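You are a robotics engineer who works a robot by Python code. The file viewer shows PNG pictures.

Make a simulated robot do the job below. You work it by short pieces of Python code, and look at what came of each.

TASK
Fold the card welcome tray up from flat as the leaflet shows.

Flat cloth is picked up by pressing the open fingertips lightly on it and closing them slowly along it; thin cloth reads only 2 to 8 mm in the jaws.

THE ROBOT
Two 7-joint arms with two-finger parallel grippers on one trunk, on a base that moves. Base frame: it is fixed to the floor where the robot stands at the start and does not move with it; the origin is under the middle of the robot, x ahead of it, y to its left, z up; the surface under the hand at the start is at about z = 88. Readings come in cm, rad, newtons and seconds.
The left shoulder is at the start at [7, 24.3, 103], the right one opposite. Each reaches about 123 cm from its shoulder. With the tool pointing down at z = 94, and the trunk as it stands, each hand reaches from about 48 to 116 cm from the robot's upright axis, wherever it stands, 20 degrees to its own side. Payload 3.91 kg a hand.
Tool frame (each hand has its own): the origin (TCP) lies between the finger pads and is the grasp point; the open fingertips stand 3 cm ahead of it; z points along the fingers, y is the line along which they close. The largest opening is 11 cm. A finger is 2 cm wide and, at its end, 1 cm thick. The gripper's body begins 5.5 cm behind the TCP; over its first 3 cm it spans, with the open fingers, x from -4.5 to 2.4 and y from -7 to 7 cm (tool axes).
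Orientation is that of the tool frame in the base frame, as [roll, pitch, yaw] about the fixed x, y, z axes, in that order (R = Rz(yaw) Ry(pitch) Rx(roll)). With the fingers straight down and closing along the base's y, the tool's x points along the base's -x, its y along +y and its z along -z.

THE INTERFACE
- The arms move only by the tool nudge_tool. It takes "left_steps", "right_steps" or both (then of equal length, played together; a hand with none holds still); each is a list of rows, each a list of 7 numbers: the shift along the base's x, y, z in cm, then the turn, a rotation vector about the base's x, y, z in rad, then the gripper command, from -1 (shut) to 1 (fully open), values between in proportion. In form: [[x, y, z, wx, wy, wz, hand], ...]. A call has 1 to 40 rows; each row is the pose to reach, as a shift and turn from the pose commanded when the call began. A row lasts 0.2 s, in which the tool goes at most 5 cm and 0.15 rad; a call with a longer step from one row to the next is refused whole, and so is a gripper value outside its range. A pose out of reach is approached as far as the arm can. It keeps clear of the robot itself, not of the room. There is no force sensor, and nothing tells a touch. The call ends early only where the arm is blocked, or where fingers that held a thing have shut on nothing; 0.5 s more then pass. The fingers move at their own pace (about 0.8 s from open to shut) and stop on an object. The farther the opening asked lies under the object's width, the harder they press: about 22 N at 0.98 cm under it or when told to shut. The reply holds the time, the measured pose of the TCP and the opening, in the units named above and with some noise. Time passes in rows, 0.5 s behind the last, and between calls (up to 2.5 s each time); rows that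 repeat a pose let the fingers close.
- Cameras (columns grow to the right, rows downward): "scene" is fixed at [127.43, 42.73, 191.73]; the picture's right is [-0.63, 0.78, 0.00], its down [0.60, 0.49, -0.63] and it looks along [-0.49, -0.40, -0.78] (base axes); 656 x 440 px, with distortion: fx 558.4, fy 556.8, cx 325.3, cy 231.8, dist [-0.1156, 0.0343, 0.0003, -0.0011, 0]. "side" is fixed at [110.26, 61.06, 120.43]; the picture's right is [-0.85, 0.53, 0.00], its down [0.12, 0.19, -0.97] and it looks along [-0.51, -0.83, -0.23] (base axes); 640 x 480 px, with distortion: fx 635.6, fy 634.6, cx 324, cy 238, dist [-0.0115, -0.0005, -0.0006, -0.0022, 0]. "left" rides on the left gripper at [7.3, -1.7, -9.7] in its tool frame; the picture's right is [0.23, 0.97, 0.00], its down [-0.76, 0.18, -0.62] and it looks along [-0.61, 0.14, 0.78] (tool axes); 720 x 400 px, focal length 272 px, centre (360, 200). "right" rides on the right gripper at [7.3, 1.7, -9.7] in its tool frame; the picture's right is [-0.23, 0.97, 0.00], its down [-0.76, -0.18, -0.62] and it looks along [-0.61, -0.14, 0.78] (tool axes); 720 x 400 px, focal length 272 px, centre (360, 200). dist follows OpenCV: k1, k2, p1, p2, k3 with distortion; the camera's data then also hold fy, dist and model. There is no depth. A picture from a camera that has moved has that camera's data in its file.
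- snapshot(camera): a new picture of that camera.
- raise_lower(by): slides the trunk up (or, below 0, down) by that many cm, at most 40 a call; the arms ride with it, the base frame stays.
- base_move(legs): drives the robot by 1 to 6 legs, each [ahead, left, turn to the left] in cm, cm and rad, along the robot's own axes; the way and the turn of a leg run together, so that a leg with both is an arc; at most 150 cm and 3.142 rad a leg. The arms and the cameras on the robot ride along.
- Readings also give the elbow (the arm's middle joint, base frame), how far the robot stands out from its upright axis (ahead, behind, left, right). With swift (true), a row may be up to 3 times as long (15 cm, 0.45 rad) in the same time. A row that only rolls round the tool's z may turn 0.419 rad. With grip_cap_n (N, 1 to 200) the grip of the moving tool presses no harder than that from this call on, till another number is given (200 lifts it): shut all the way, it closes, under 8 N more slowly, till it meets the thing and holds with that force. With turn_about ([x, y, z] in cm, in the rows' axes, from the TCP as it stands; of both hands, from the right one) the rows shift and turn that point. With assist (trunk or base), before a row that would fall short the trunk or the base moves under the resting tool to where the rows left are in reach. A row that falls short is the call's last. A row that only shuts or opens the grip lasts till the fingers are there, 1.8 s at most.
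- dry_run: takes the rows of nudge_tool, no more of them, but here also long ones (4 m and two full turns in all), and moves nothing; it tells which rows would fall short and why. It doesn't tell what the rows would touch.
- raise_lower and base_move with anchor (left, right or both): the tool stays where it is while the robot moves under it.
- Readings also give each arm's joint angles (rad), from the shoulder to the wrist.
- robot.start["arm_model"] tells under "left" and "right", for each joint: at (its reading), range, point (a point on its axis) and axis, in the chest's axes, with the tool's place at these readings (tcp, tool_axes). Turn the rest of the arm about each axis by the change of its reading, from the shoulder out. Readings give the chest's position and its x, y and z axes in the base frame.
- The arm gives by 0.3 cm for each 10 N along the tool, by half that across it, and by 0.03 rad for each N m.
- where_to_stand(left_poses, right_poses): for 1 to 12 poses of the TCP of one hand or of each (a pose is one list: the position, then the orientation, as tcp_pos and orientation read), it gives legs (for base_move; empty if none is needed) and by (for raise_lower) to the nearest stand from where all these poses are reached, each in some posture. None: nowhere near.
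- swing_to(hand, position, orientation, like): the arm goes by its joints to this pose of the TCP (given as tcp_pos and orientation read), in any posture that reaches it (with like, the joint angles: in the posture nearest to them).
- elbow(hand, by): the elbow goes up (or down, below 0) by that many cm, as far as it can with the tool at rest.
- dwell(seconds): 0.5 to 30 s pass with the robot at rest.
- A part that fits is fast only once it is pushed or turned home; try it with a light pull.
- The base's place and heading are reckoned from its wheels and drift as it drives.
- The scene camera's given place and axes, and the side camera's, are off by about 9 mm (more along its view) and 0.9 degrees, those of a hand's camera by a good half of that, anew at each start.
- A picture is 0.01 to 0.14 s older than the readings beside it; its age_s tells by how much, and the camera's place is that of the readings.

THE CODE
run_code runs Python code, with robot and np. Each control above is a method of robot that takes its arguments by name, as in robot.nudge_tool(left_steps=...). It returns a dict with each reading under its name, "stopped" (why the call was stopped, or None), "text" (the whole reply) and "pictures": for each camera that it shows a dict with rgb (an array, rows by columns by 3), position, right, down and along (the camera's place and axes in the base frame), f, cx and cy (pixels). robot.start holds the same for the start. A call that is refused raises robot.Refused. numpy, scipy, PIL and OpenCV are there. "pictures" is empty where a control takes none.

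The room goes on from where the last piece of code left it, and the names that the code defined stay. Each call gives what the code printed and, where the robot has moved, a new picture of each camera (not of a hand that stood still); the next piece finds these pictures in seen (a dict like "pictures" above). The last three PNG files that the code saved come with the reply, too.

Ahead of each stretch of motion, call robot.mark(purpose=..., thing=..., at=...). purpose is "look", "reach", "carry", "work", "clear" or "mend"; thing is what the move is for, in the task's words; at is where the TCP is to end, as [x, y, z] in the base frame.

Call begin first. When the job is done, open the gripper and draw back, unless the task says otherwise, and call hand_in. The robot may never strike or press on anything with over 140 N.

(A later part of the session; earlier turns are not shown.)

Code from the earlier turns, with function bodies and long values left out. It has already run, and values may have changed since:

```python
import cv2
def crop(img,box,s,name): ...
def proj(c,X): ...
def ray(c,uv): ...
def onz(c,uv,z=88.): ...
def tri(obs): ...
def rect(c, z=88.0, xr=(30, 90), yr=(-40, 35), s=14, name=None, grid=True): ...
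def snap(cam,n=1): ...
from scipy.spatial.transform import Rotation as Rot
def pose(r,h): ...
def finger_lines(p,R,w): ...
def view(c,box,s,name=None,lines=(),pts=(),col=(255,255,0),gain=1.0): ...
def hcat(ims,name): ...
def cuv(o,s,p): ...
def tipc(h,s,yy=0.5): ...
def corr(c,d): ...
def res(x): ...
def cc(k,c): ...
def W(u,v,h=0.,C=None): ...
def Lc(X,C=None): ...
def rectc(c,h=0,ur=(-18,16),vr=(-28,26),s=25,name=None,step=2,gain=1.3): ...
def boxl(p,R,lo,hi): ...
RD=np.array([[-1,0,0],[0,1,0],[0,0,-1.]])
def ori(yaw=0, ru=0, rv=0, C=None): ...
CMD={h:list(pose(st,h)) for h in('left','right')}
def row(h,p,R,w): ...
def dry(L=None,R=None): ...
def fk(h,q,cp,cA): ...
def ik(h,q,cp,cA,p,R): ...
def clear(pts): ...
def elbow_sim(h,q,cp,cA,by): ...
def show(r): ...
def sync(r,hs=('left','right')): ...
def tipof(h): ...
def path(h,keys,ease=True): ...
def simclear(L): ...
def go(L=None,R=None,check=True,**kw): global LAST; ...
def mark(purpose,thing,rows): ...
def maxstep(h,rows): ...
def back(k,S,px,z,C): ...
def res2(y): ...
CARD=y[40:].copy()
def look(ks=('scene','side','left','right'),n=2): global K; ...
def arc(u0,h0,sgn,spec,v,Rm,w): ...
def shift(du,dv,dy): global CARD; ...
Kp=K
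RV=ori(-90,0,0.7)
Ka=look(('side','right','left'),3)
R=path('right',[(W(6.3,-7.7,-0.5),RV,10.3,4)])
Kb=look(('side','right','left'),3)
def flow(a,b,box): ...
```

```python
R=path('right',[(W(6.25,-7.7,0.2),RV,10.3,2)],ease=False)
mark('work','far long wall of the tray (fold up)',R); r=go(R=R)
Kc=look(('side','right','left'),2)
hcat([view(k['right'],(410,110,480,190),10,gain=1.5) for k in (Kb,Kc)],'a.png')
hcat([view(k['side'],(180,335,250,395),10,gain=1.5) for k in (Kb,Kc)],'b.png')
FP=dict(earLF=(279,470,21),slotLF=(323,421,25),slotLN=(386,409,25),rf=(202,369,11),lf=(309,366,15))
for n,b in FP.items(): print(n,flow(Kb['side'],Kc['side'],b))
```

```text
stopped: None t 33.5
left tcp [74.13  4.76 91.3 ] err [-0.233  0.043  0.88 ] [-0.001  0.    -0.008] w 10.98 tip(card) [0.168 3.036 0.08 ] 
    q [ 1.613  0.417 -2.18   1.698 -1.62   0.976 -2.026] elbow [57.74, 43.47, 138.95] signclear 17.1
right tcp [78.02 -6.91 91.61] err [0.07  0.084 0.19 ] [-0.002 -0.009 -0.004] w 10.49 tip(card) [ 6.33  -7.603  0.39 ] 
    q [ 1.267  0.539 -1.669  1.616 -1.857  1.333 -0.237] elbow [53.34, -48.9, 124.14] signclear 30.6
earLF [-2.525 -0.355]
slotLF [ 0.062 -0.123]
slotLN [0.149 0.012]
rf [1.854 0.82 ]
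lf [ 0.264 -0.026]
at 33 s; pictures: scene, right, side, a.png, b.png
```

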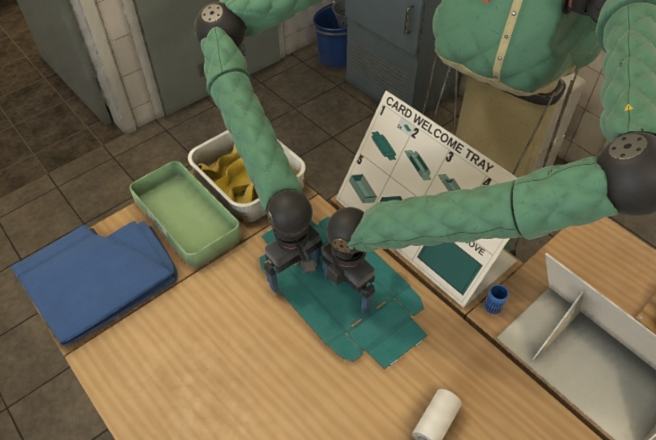

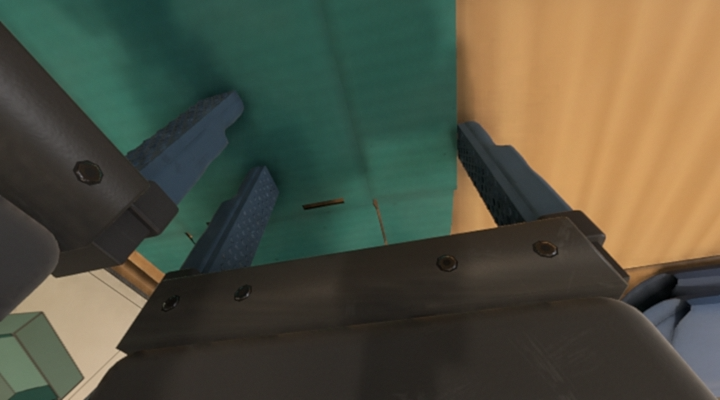

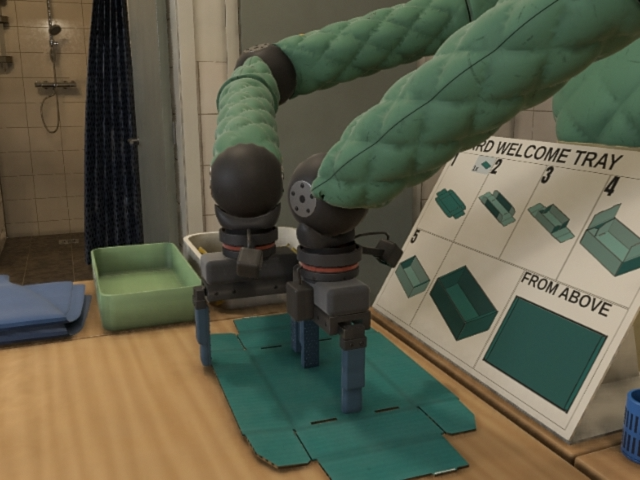

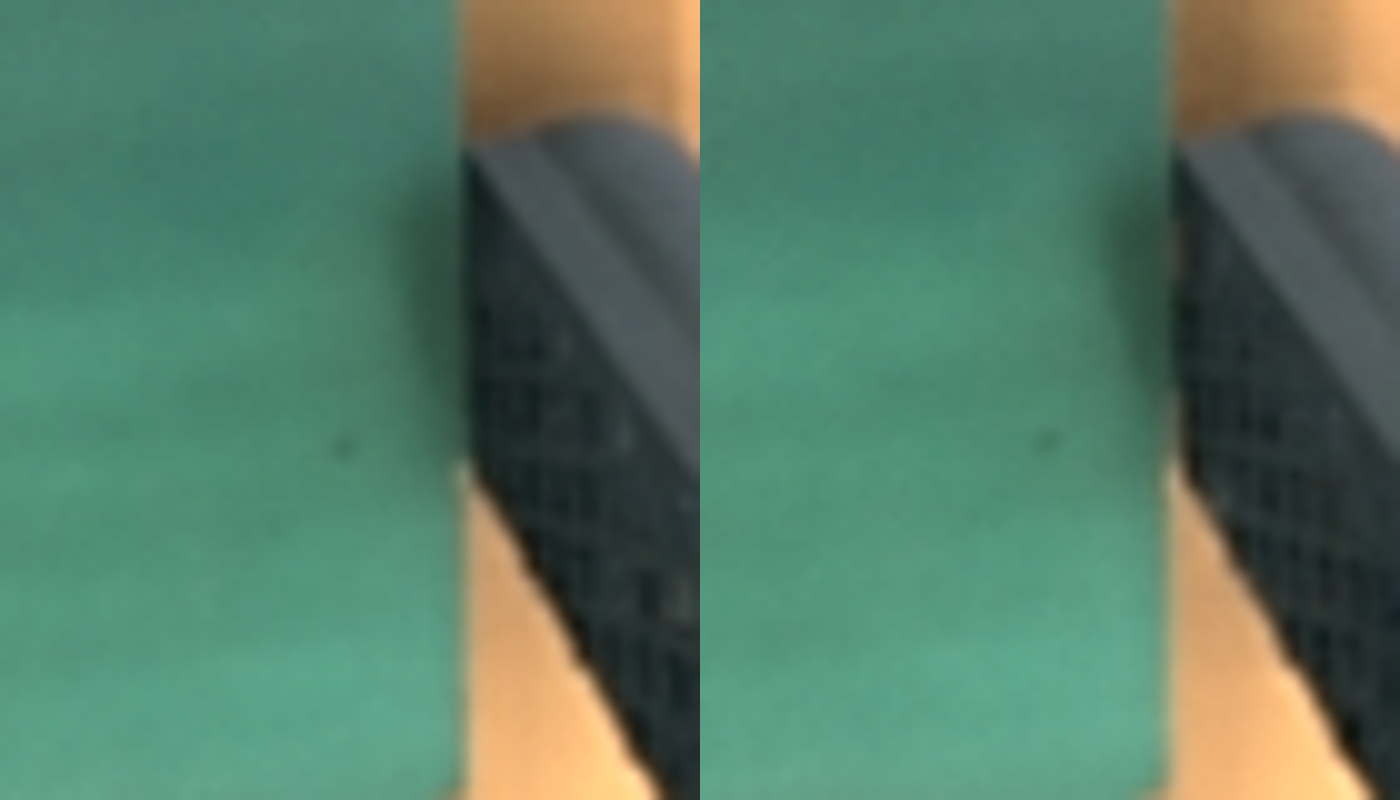

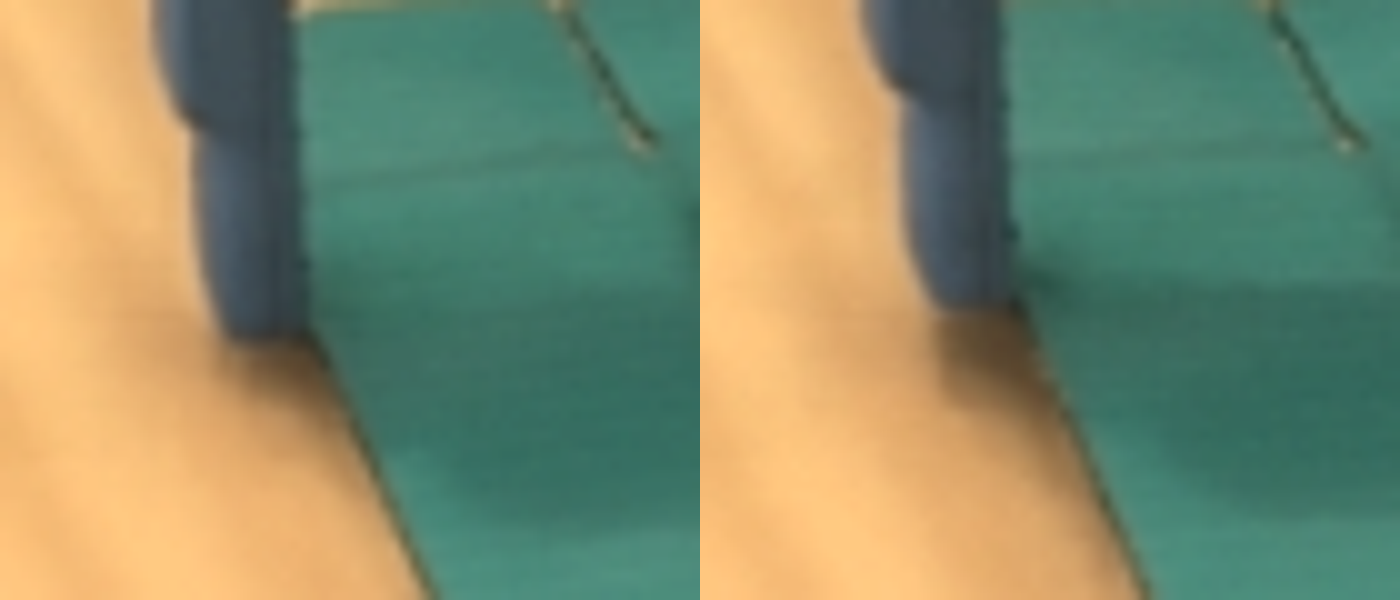

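```python
# hinge (in commanded tip coordinates): u=6.25-5.2, h=-0.22
R=path('right',arc(1.05,-0.22,1,[(12,5.19,2),(22,5.15,2)],-7.7,RV,10.3),ease=False)
mark('work','far long wall of the tray (fold up)',R); r=go(R=R)
Kd=look(('side','right','left'),2)
hcat([view(k['right'],(410,110,480,190),10,gain=1.5) for k in (Kc,Kd)],'a.png')
hcat([view(k['side'],(180,325,250,385),10,gain=1.5) for k in (Kc,Kd)],'b.png');
```

```text
stopped: None t 34.6
left tcp [74.13  4.76 91.3 ] err [-0.233  0.043  0.88 ] [-0.001  0.    -0.006] w 10.98 tip(card) [0.168 3.036 0.08 ] 
    q [ 1.613  0.415 -2.18   1.696 -1.621  0.976 -2.028] elbow [57.71, 43.2, 138.91] signclear 17.2
right tcp [77.45 -6.73 93.12] err [-0.084  0.178  0.191] [-0.001 -0.    -0.001] w 10.31 tip(card) [ 5.709 -7.546  1.9  ] 
    q [ 1.288  0.546 -1.674  1.644 -1.836  1.342 -0.225] elbow [53.35, -49.35, 125.11] signclear 30.3
at 35 s; pictures: scene, right, side, a.png, b.png
```

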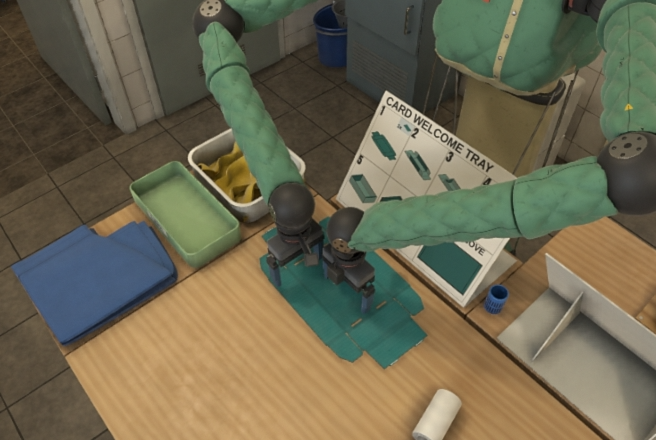

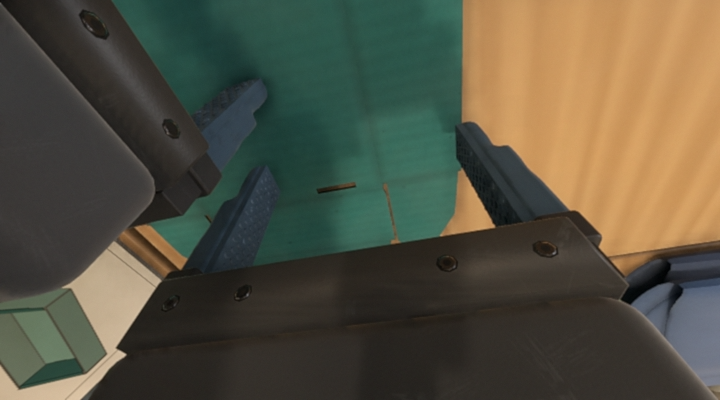

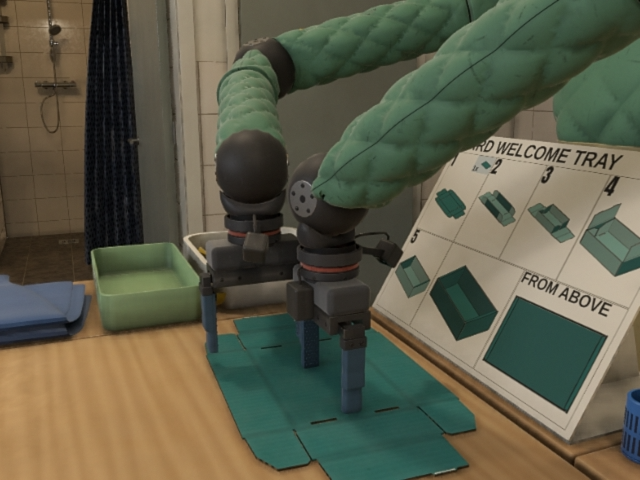

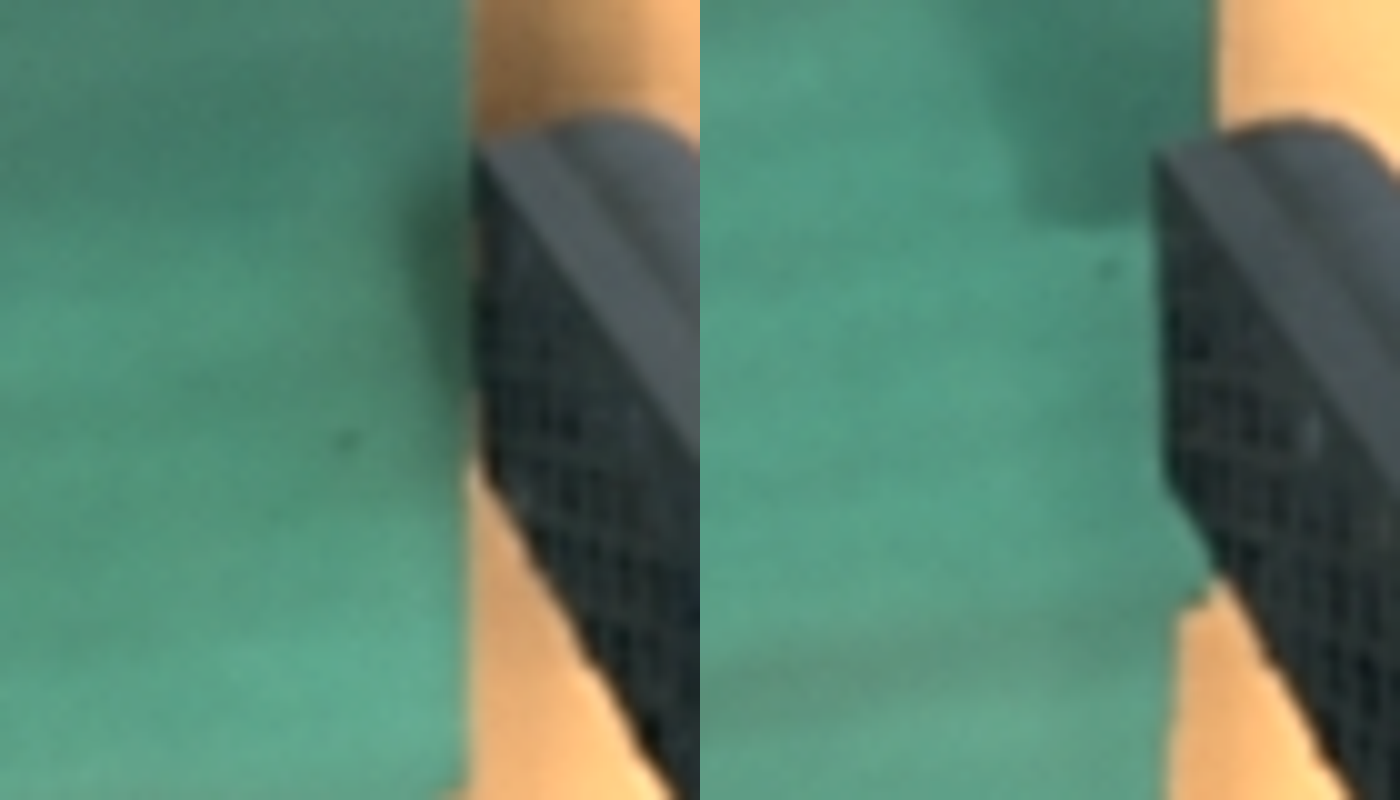

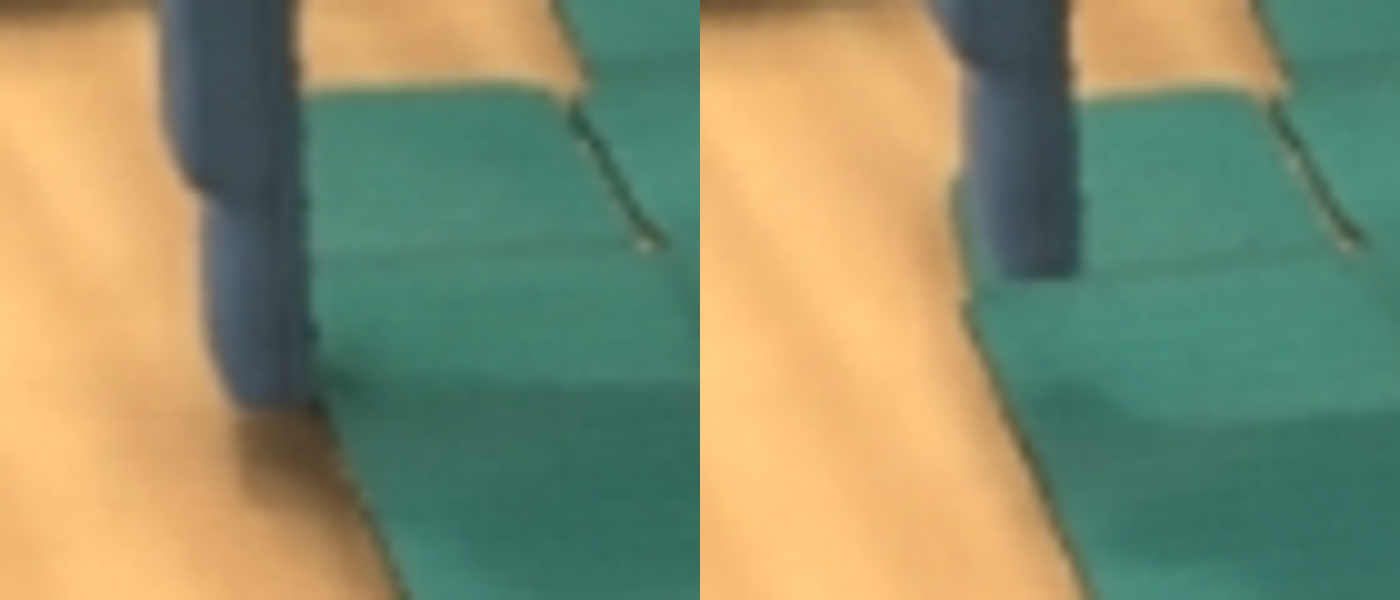

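```python
CMD['right'][0]=CMD['right'][0]+[-0.03,0.15,0.2]; CMD['left'][0]=CMD['left'][0]+[-0.08,0.04,0.06]
def E(a,d): return Rot.from_euler(a,d,degrees=True).as_matrix()
def o2(yaw,ru=0,rv=0,g=0): return E('z',np.degrees(CARD[2])+g)@E('y',rv)@E('x',ru)@E('z',yaw)@RD
def at(P,Rm,pt,w): return (W(*P)-Rm@np.array(pt,float),Rm,w)
def key(rw,n): return (rw[0]+3*rw[1][:,2],rw[1],rw[2],n)
def edge(c,p0,p1,h=-0.04):
    t=np.linspace(0,1,200); P=np.outer(1-t,p0)+np.outer(t,p1); uv=proj(c,np.array([W(a,b,h) for a,b in P])).astype(np.float32)
    px=cv2.remap(c['rgb'].astype(np.float32),uv[:,:1],uv[:,1:],cv2.INTER_LINEAR)[:,0]; g=(px[:,1]-px[:,0])
    th=(np.median(g[:20])+np.median(g[-20:]))/2; i=np.argmax(g<th); return P[i]
K=look(n=2)
for v in (-2,-4,-5.5): print(edge(K['right'],(10.8,v),(12.8,v)))
for v in (-5,0,5,9): print('side',edge(K['side'],(10.8,v),(12.8,v)),edge(K['side'],(-10.8,v),(-13,v)))
hcat([rectc(K['right'],ur=(0,16),vr=(-16,2),s=50,step=1),rectc(K['left'],ur=(-8,8),vr=(6,24),s=50,step=1)],'b.png');
```

```text
[11.584 -2.   ]
[11.574 -4.   ]
[11.554 -5.5  ]
side [11.805 -5.   ] [-12.049  -5.   ]
side [11.835  0.   ] [-12.005   0.   ]
side [11.895  5.   ] [-11.961   5.   ]
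side [11.936  9.   ] [-11.939   9.   ]
at 35 s; pictures: b.png
```

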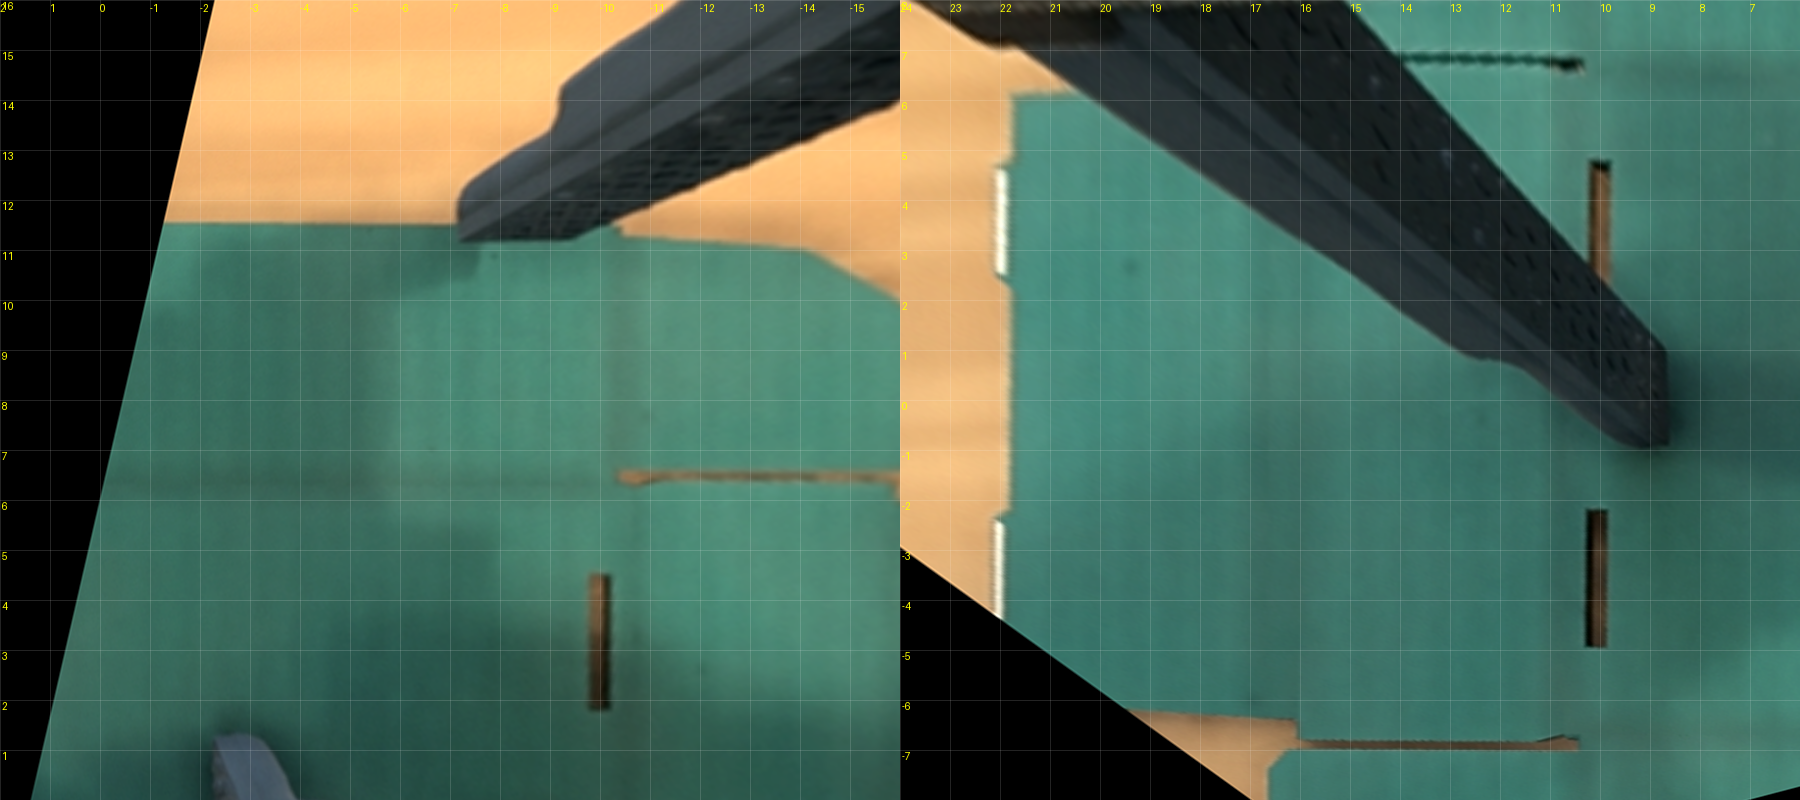

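```python
shift(-0.12,0.03,-0.011)
w=10.3; A=(0.95,w/2,3.0); Bq=(-0.95,w/2,2.55); v0=-7.0
Rr=o2(-90,-1,0.7,4)
R=path('right',[key(at((12.3,v0,0.5),Rr,A,w),4),key(at((12.25,v0,-0.42),Rr,A,w),3)])
R+=[at((u,v0,h),Rr,A,w) for u,h in [(12.0,-0.42),(11.7,-0.42),(11.42,-0.38),(11.42,-0.22)]]
R+=[at((11.42,v0,0.05),o2(-90,7.3,0.7,4),A,w),at((11.40,v0,0.35),o2(-90,15.6,0.7,4),A,w)]
vb=v0-1.95
for rv,u,h in [(0.7,11.38,0.33),(8.7,11.33,0.5),(16.7,11.27,0.67),(24.7,11.2,0.85),(32,11.05,1.05)]:
    R.append(at((u,vb,h),o2(-90,15.6,rv,-4),Bq,w))
print(maxstep('right',R))
mark('work','far long wall of the tray (get a finger under its edge)',R); r=go(R=R)
Ke=look(('side','right','left'),2)
hcat([view(Ke['right'],(400,100,490,200),8,gain=1.5),view(Ke['side'],(160,315,260,405),8,gain=1.5)],'a.png');
```

```text
(np.float64(0.9381794418384133), 0.14486232791552933)
stopped: None t 38.7
left tcp [74.11  4.75 91.3 ] err [-0.173 -0.007  0.82 ] [-0.001  0.    -0.006] w 10.97 tip(card) [0.237 2.995 0.08 ] 
    q [ 1.611  0.415 -2.18   1.696 -1.621  0.976 -2.026] elbow [57.71, 43.2, 138.91] signclear 17.1
right tcp [79.37 -8.02 94.38] err [-0.011  0.164  0.081] [ 0.     0.001 -0.001] w 10.31 tip(card) [ 6.625 -7.445  3.711] 
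    q [ 1.169  0.562 -1.478  1.396 -1.267  1.395 -0.475] elbow [51.11, -49.88, 120.83] signclear 31.5
at 39 s; pictures: scene, right, side, a.png
```

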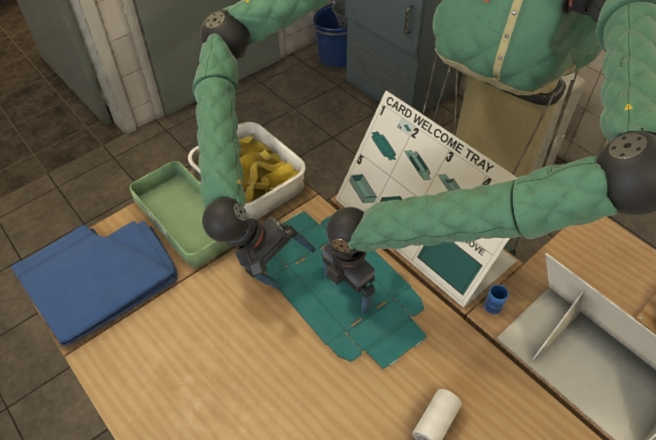

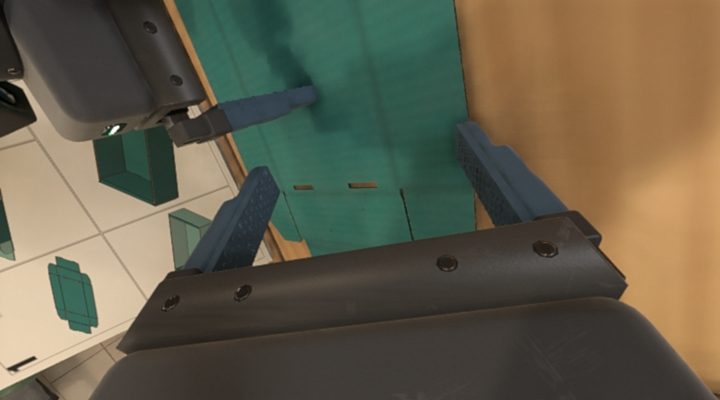

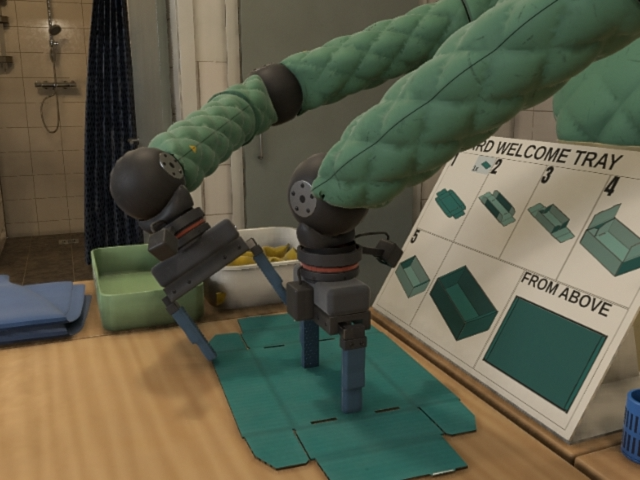

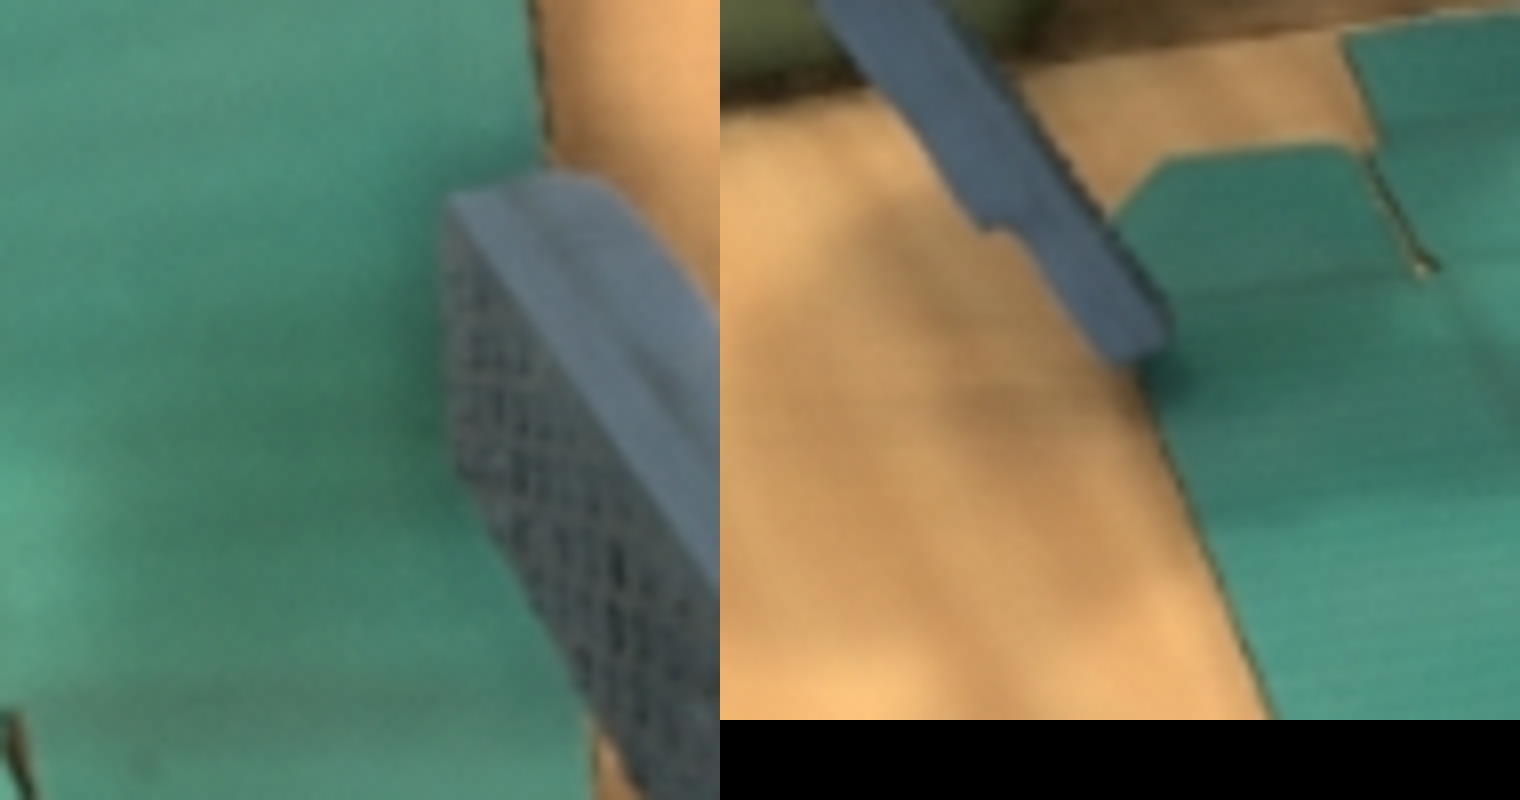

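```python
K=look(n=3)
for v in (-2,-4,-5.5): print(edge(K['right'],(10.8,v),(12.8,v)))
for v in (-5,0,5,9): print('side',edge(K['side'],(10.8,v),(12.8,v)),edge(K['side'],(-10.8,v),(-13,v)))
hcat([view(k['side'],(240,425,320,480),7,gain=1.5) for k in (Kb,Kc,K)],'a.png')
hcat([view(k['right'],(290,150,470,260),5,gain=1.8) for k in (Kb,Kc)],'b.png')
view(K['right'],(430,0,500,130),10,'c.png',gain=1.5);
```

```text
[11.554 -2.   ]
[11.514 -4.   ]
[11.504 -5.5  ]
side [11.684 -5.   ] [-12.171  -5.   ]
side [11.755  0.   ] [-12.093   0.   ]
side [11.855  5.   ] [-12.027   5.   ]
side [11.936  9.   ] [-11.961   9.   ]
at 39 s; pictures: a.png, b.png, c.png
```

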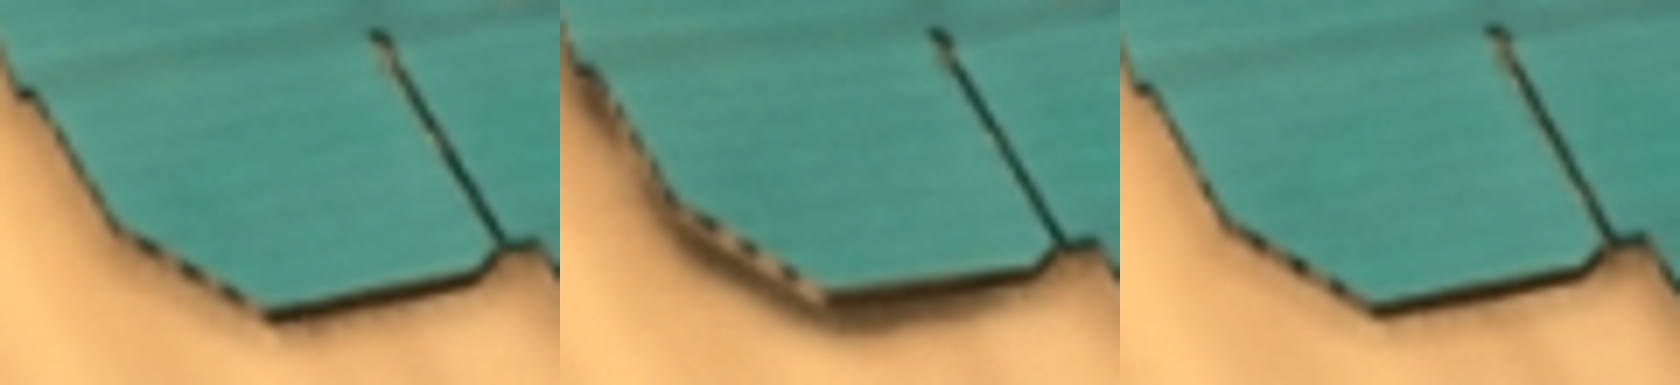

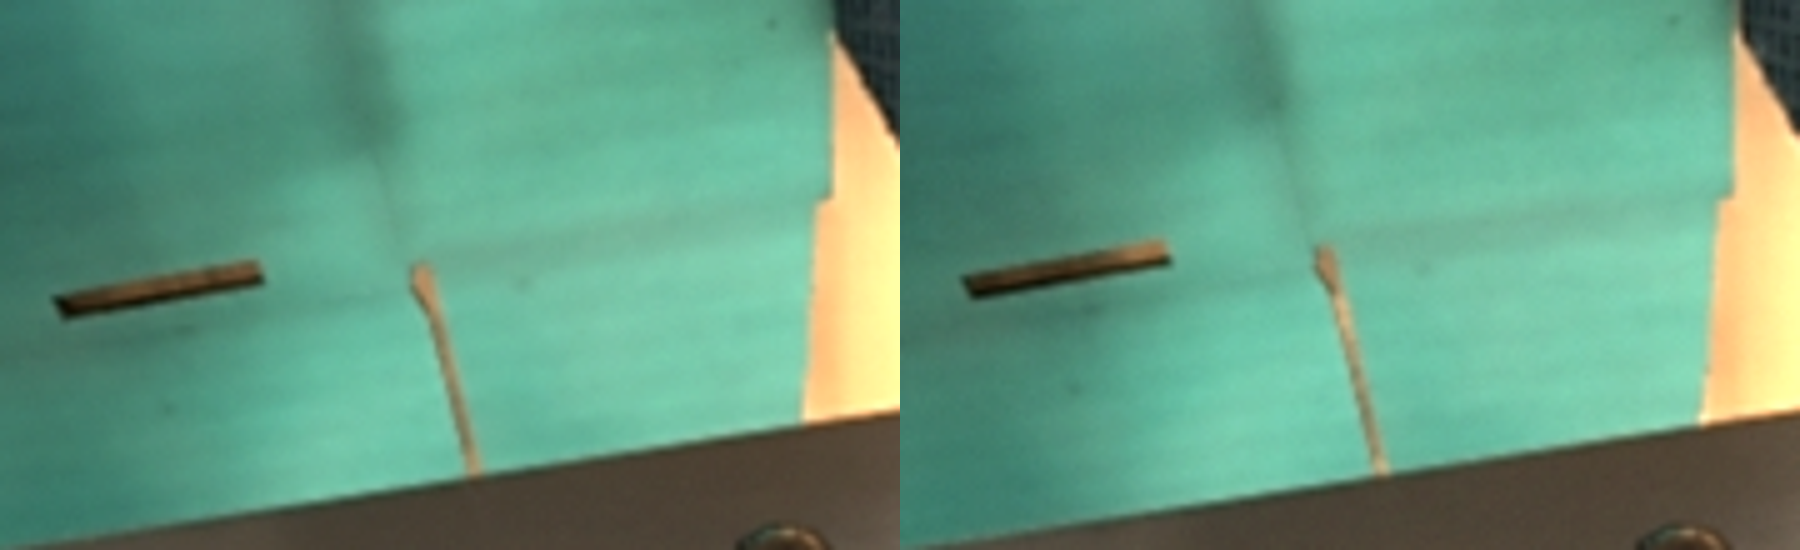

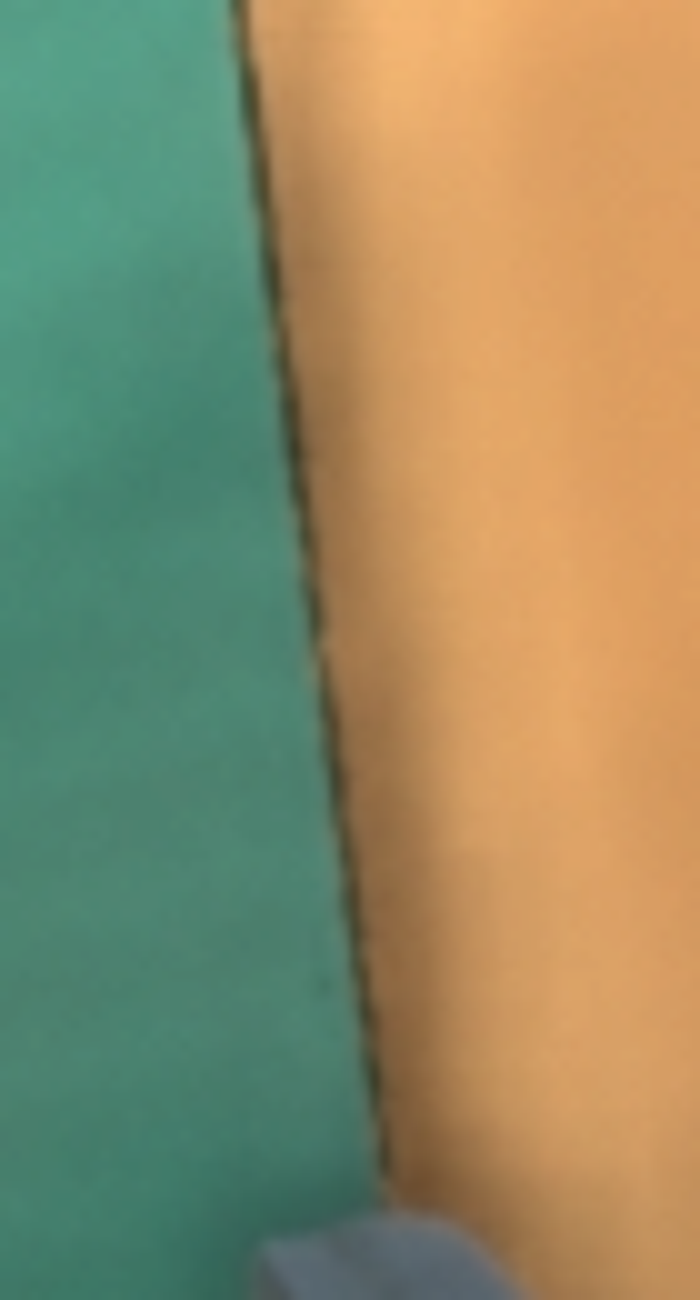

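```python
shift(-0.17,0.03,-0.017)
Rr=o2(-90,-0.5,1.6,3)
R=path('right',[key(at((12.25,v0,0.5),o2(-90,1,4,2.3),A,w),7),key(at((12.2,v0,-0.47),Rr,A,w),3)])
R+=[at((u,v0,h),Rr,A,w) for u,h in [(11.95,-0.47),(11.65,-0.47),(11.35,-0.42),(11.3,-0.3)]]
Bc=(-0.95,w/2,3.0); vb=v0-1.9
R+=[at((11.33,vb,-0.27),o2(-90,7.3,1.6,0.2),Bc,w),at((11.27,vb,-0.13),o2(-90,11,8,-3),Bc,w)]
print(maxstep('right',R))
mark('mend','far long wall of the tray (get a finger under its edge)',R); r=go(R=R)
Ke=look(('side','right','left'),2)
hcat([view(Ke['right'],(410,105,490,185),8,gain=1.5),view(Ke['side'],(180,325,260,395),8,gain=1.5),view(Ke['side'],(240,425,320,480),7,gain=1.5)],'a.png');
```

```text
(np.float64(0.8031946438845496), 0.14590734803997346)
stopped: None t 42.3
left tcp [74.14  4.62 91.32] err [-0.143 -0.137  0.84 ] [-0.     0.003 -0.008] w 11.0 tip(card) [0.407 2.852 0.1  ] 
    q [ 1.613  0.417 -2.178  1.698 -1.62   0.976 -2.032] elbow [57.73, 43.57, 139.19] signclear 17.1
right tcp [77.69 -7.88 91.88] err [ 0.062 -0.221 -0.022] [-0.002 -0.006  0.004] w 10.48 tip(card) [ 6.379 -7.907  0.741] 
    q [ 1.218  0.607 -1.599  1.616 -1.698  1.206 -0.283] elbow [50.79, -52.03, 122.77] signclear 32.1
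at 42 s; pictures: scene, right, side, a.png
```

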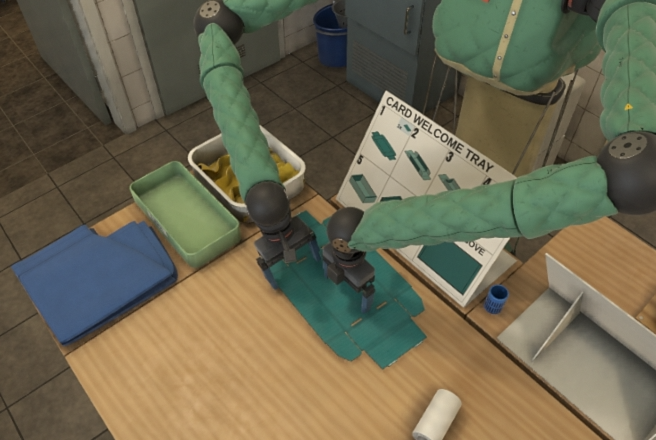

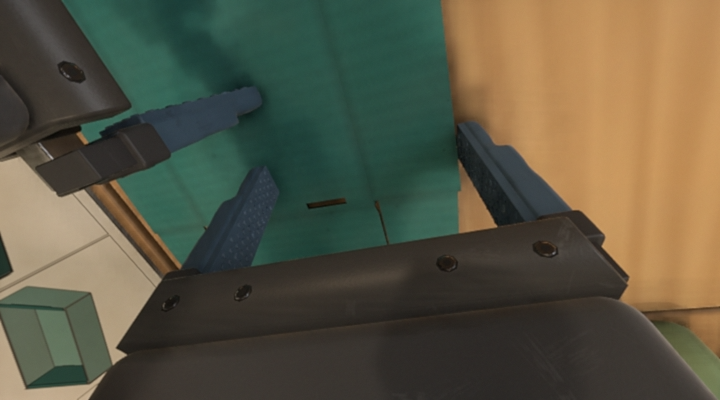

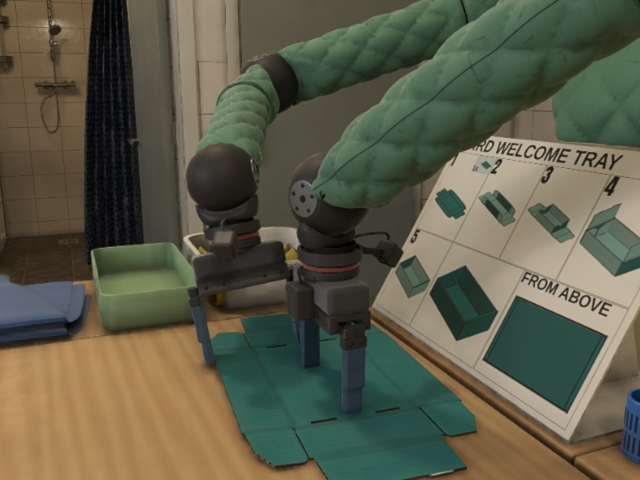

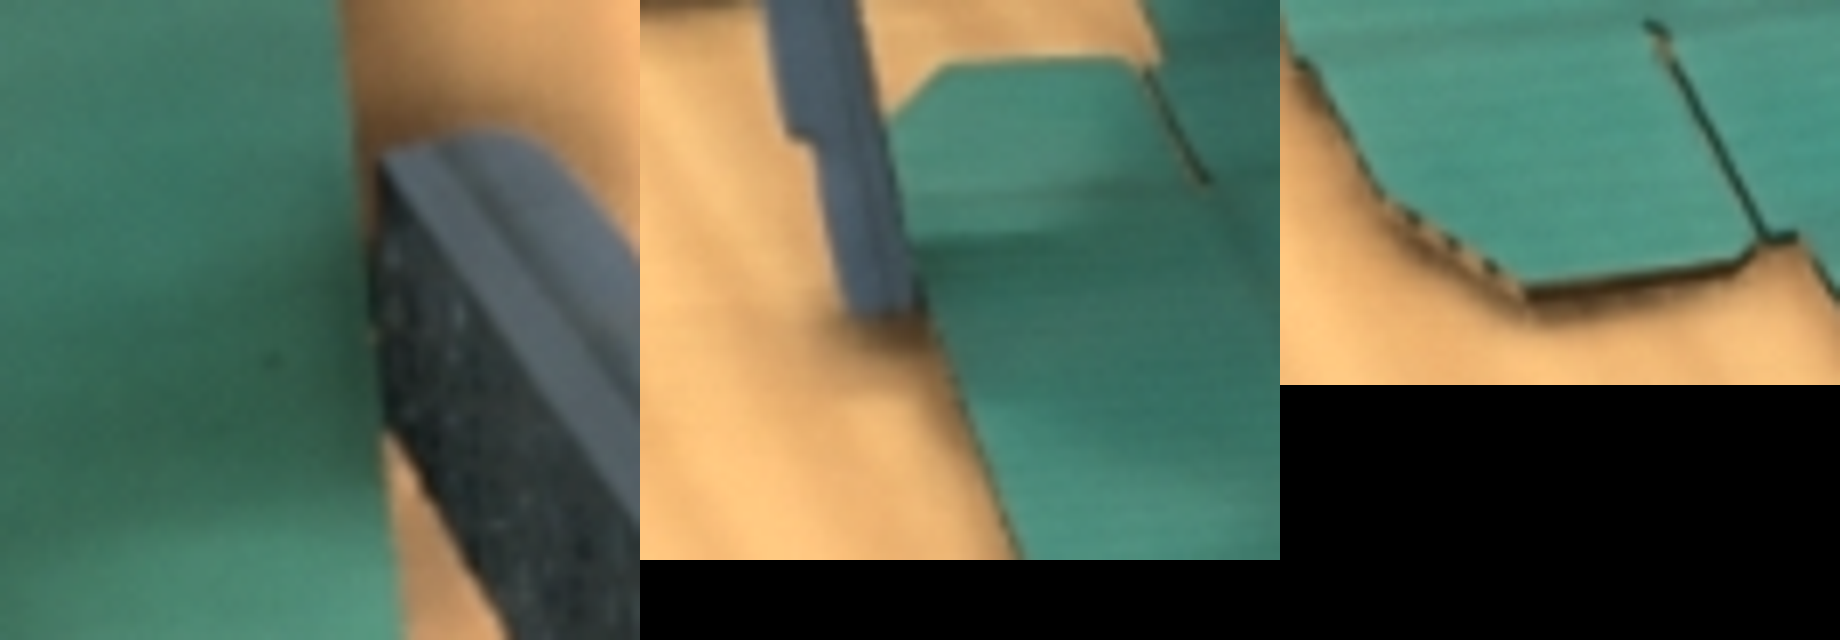

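```python
Bq=(-0.95,w/2,2.7)
R=[at((11.3-0.17*s,vb-0.06,-0.2+0.95*np.sin(np.radians(8+22*s))+0.29*np.cos(np.radians(8+22*s))),o2(-90,11,8+22*s,-3),Bq,w) for s in (0.15,0.36,0.58,0.8,1.0)]
mark('work','far long wall of the tray (fold up)',R); r=go(R=R)
def chk():
    global Ke
    Ke=look(('side','right','left'),2)
    hcat([view(Ke['right'],(410,105,490,185),8,gain=1.5),view(Ke['side'],(180,325,260,395),8,gain=1.5),view(Ke['side'],(240,410,320,480),7,gain=1.5)],'a.png')
chk()
```

```text
stopped: None t 43.6
left tcp [74.12  4.61 91.32] err [-0.163 -0.147  0.84 ] [ 0.001  0.003 -0.013] w 11.0 tip(card) [0.389 2.841 0.1  ] 
    q [ 1.613  0.417 -2.18   1.698 -1.62   0.976 -2.032] elbow [57.67, 43.25, 139.07] signclear 17.2
right tcp [79.17 -8.21 93.9 ] err [ 0.12  -0.125  0.127] [-0.006 -0.009 -0.002] w 10.5 tip(card) [ 6.845 -7.836  3.112] 
    q [ 1.199  0.548 -1.522  1.4   -1.318  1.417 -0.461] elbow [51.74, -49.28, 121.82] signclear 31.5
at 44 s; pictures: scene, right, side, a.png
```

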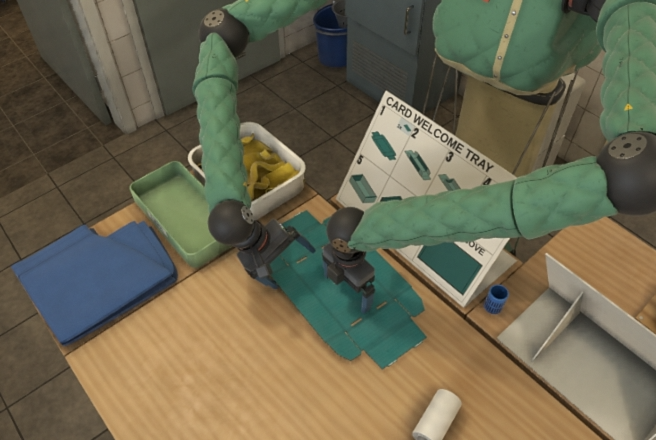

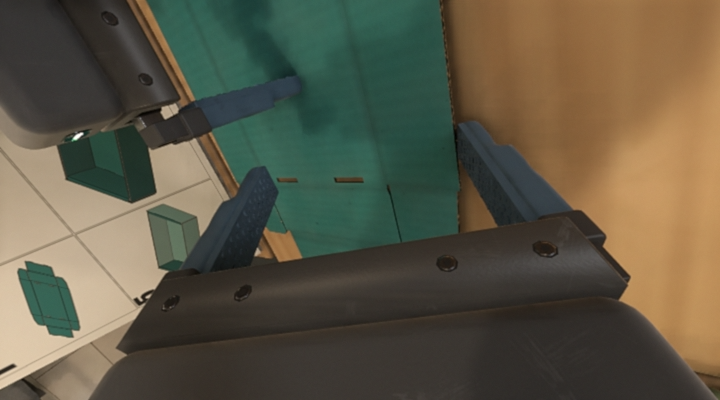

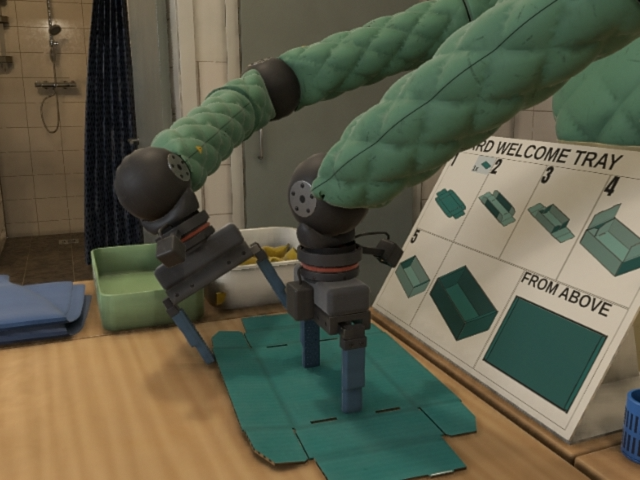

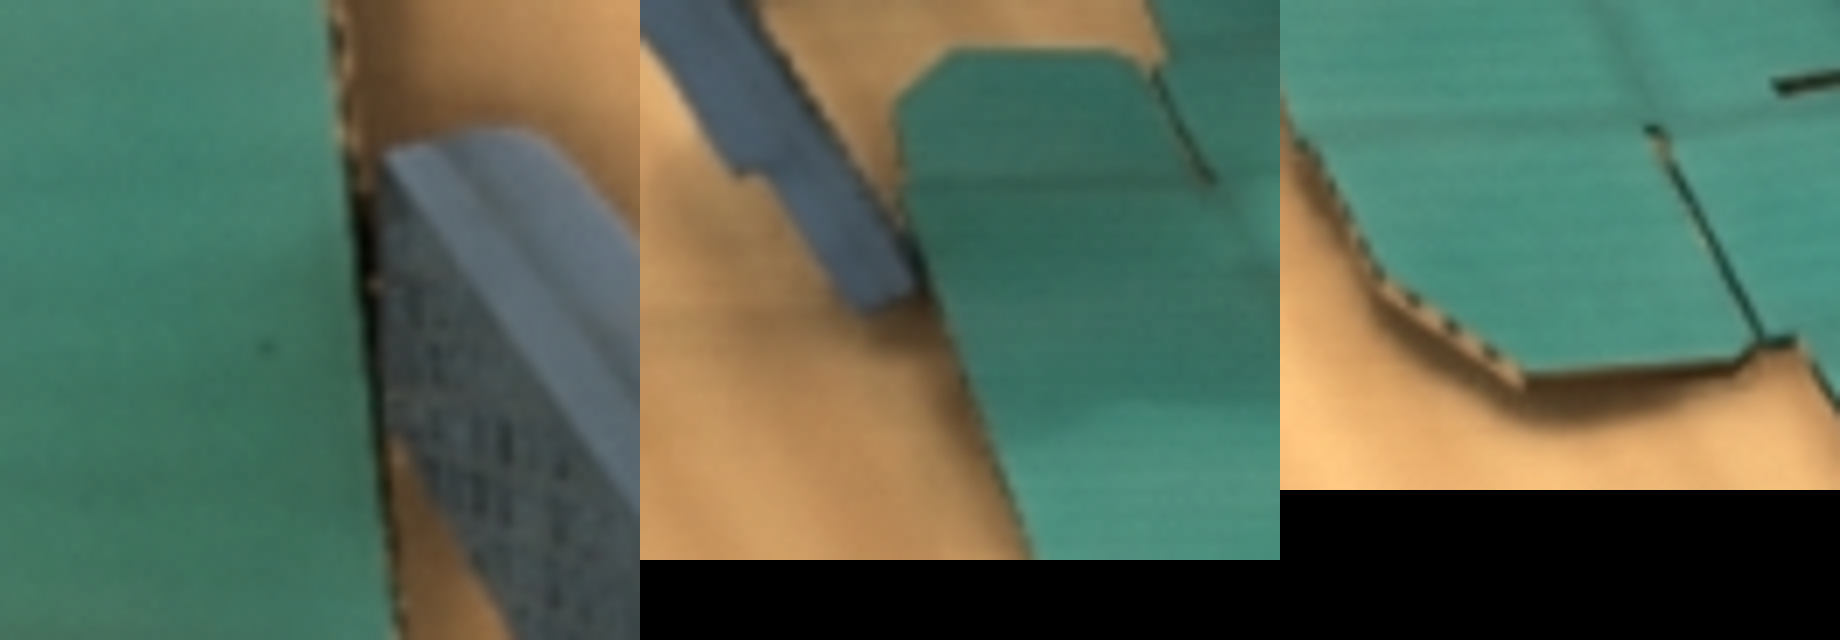

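```python
R=path('right',[key(at((10.85,vb-0.06,0.85),o2(-90,11,40,-3),Bq,w),3),key(at((10.4,vb-0.06,1.25),o2(-90,11,45,-3),Bq,w),3)],ease=False)
mark('work','far long wall of the tray (fold up)',R); r=go(R=R); chk()
```

```text
stopped: None t 45.0
left tcp [74.1   4.64 91.32] err [-0.183 -0.117  0.84 ] [ 0.001  0.004 -0.013] w 10.99 tip(card) [0.36  2.865 0.1  ] 
    q [ 1.613  0.417 -2.18   1.7   -1.62   0.977 -2.032] elbow [57.66, 43.71, 139.16] signclear 17.2
right tcp [80.07 -8.75 95.15] err [ 0.382 -0.439  0.036] [-0.009 -0.019 -0.004] w 10.56 tip(card) [ 7.254 -8.117  4.803] 
    q [ 1.178  0.497 -1.478  1.248 -1.122  1.595 -0.511] elbow [52.78, -46.85, 120.64] signclear 29.9
at 45 s; pictures: scene, right, side, a.png
```

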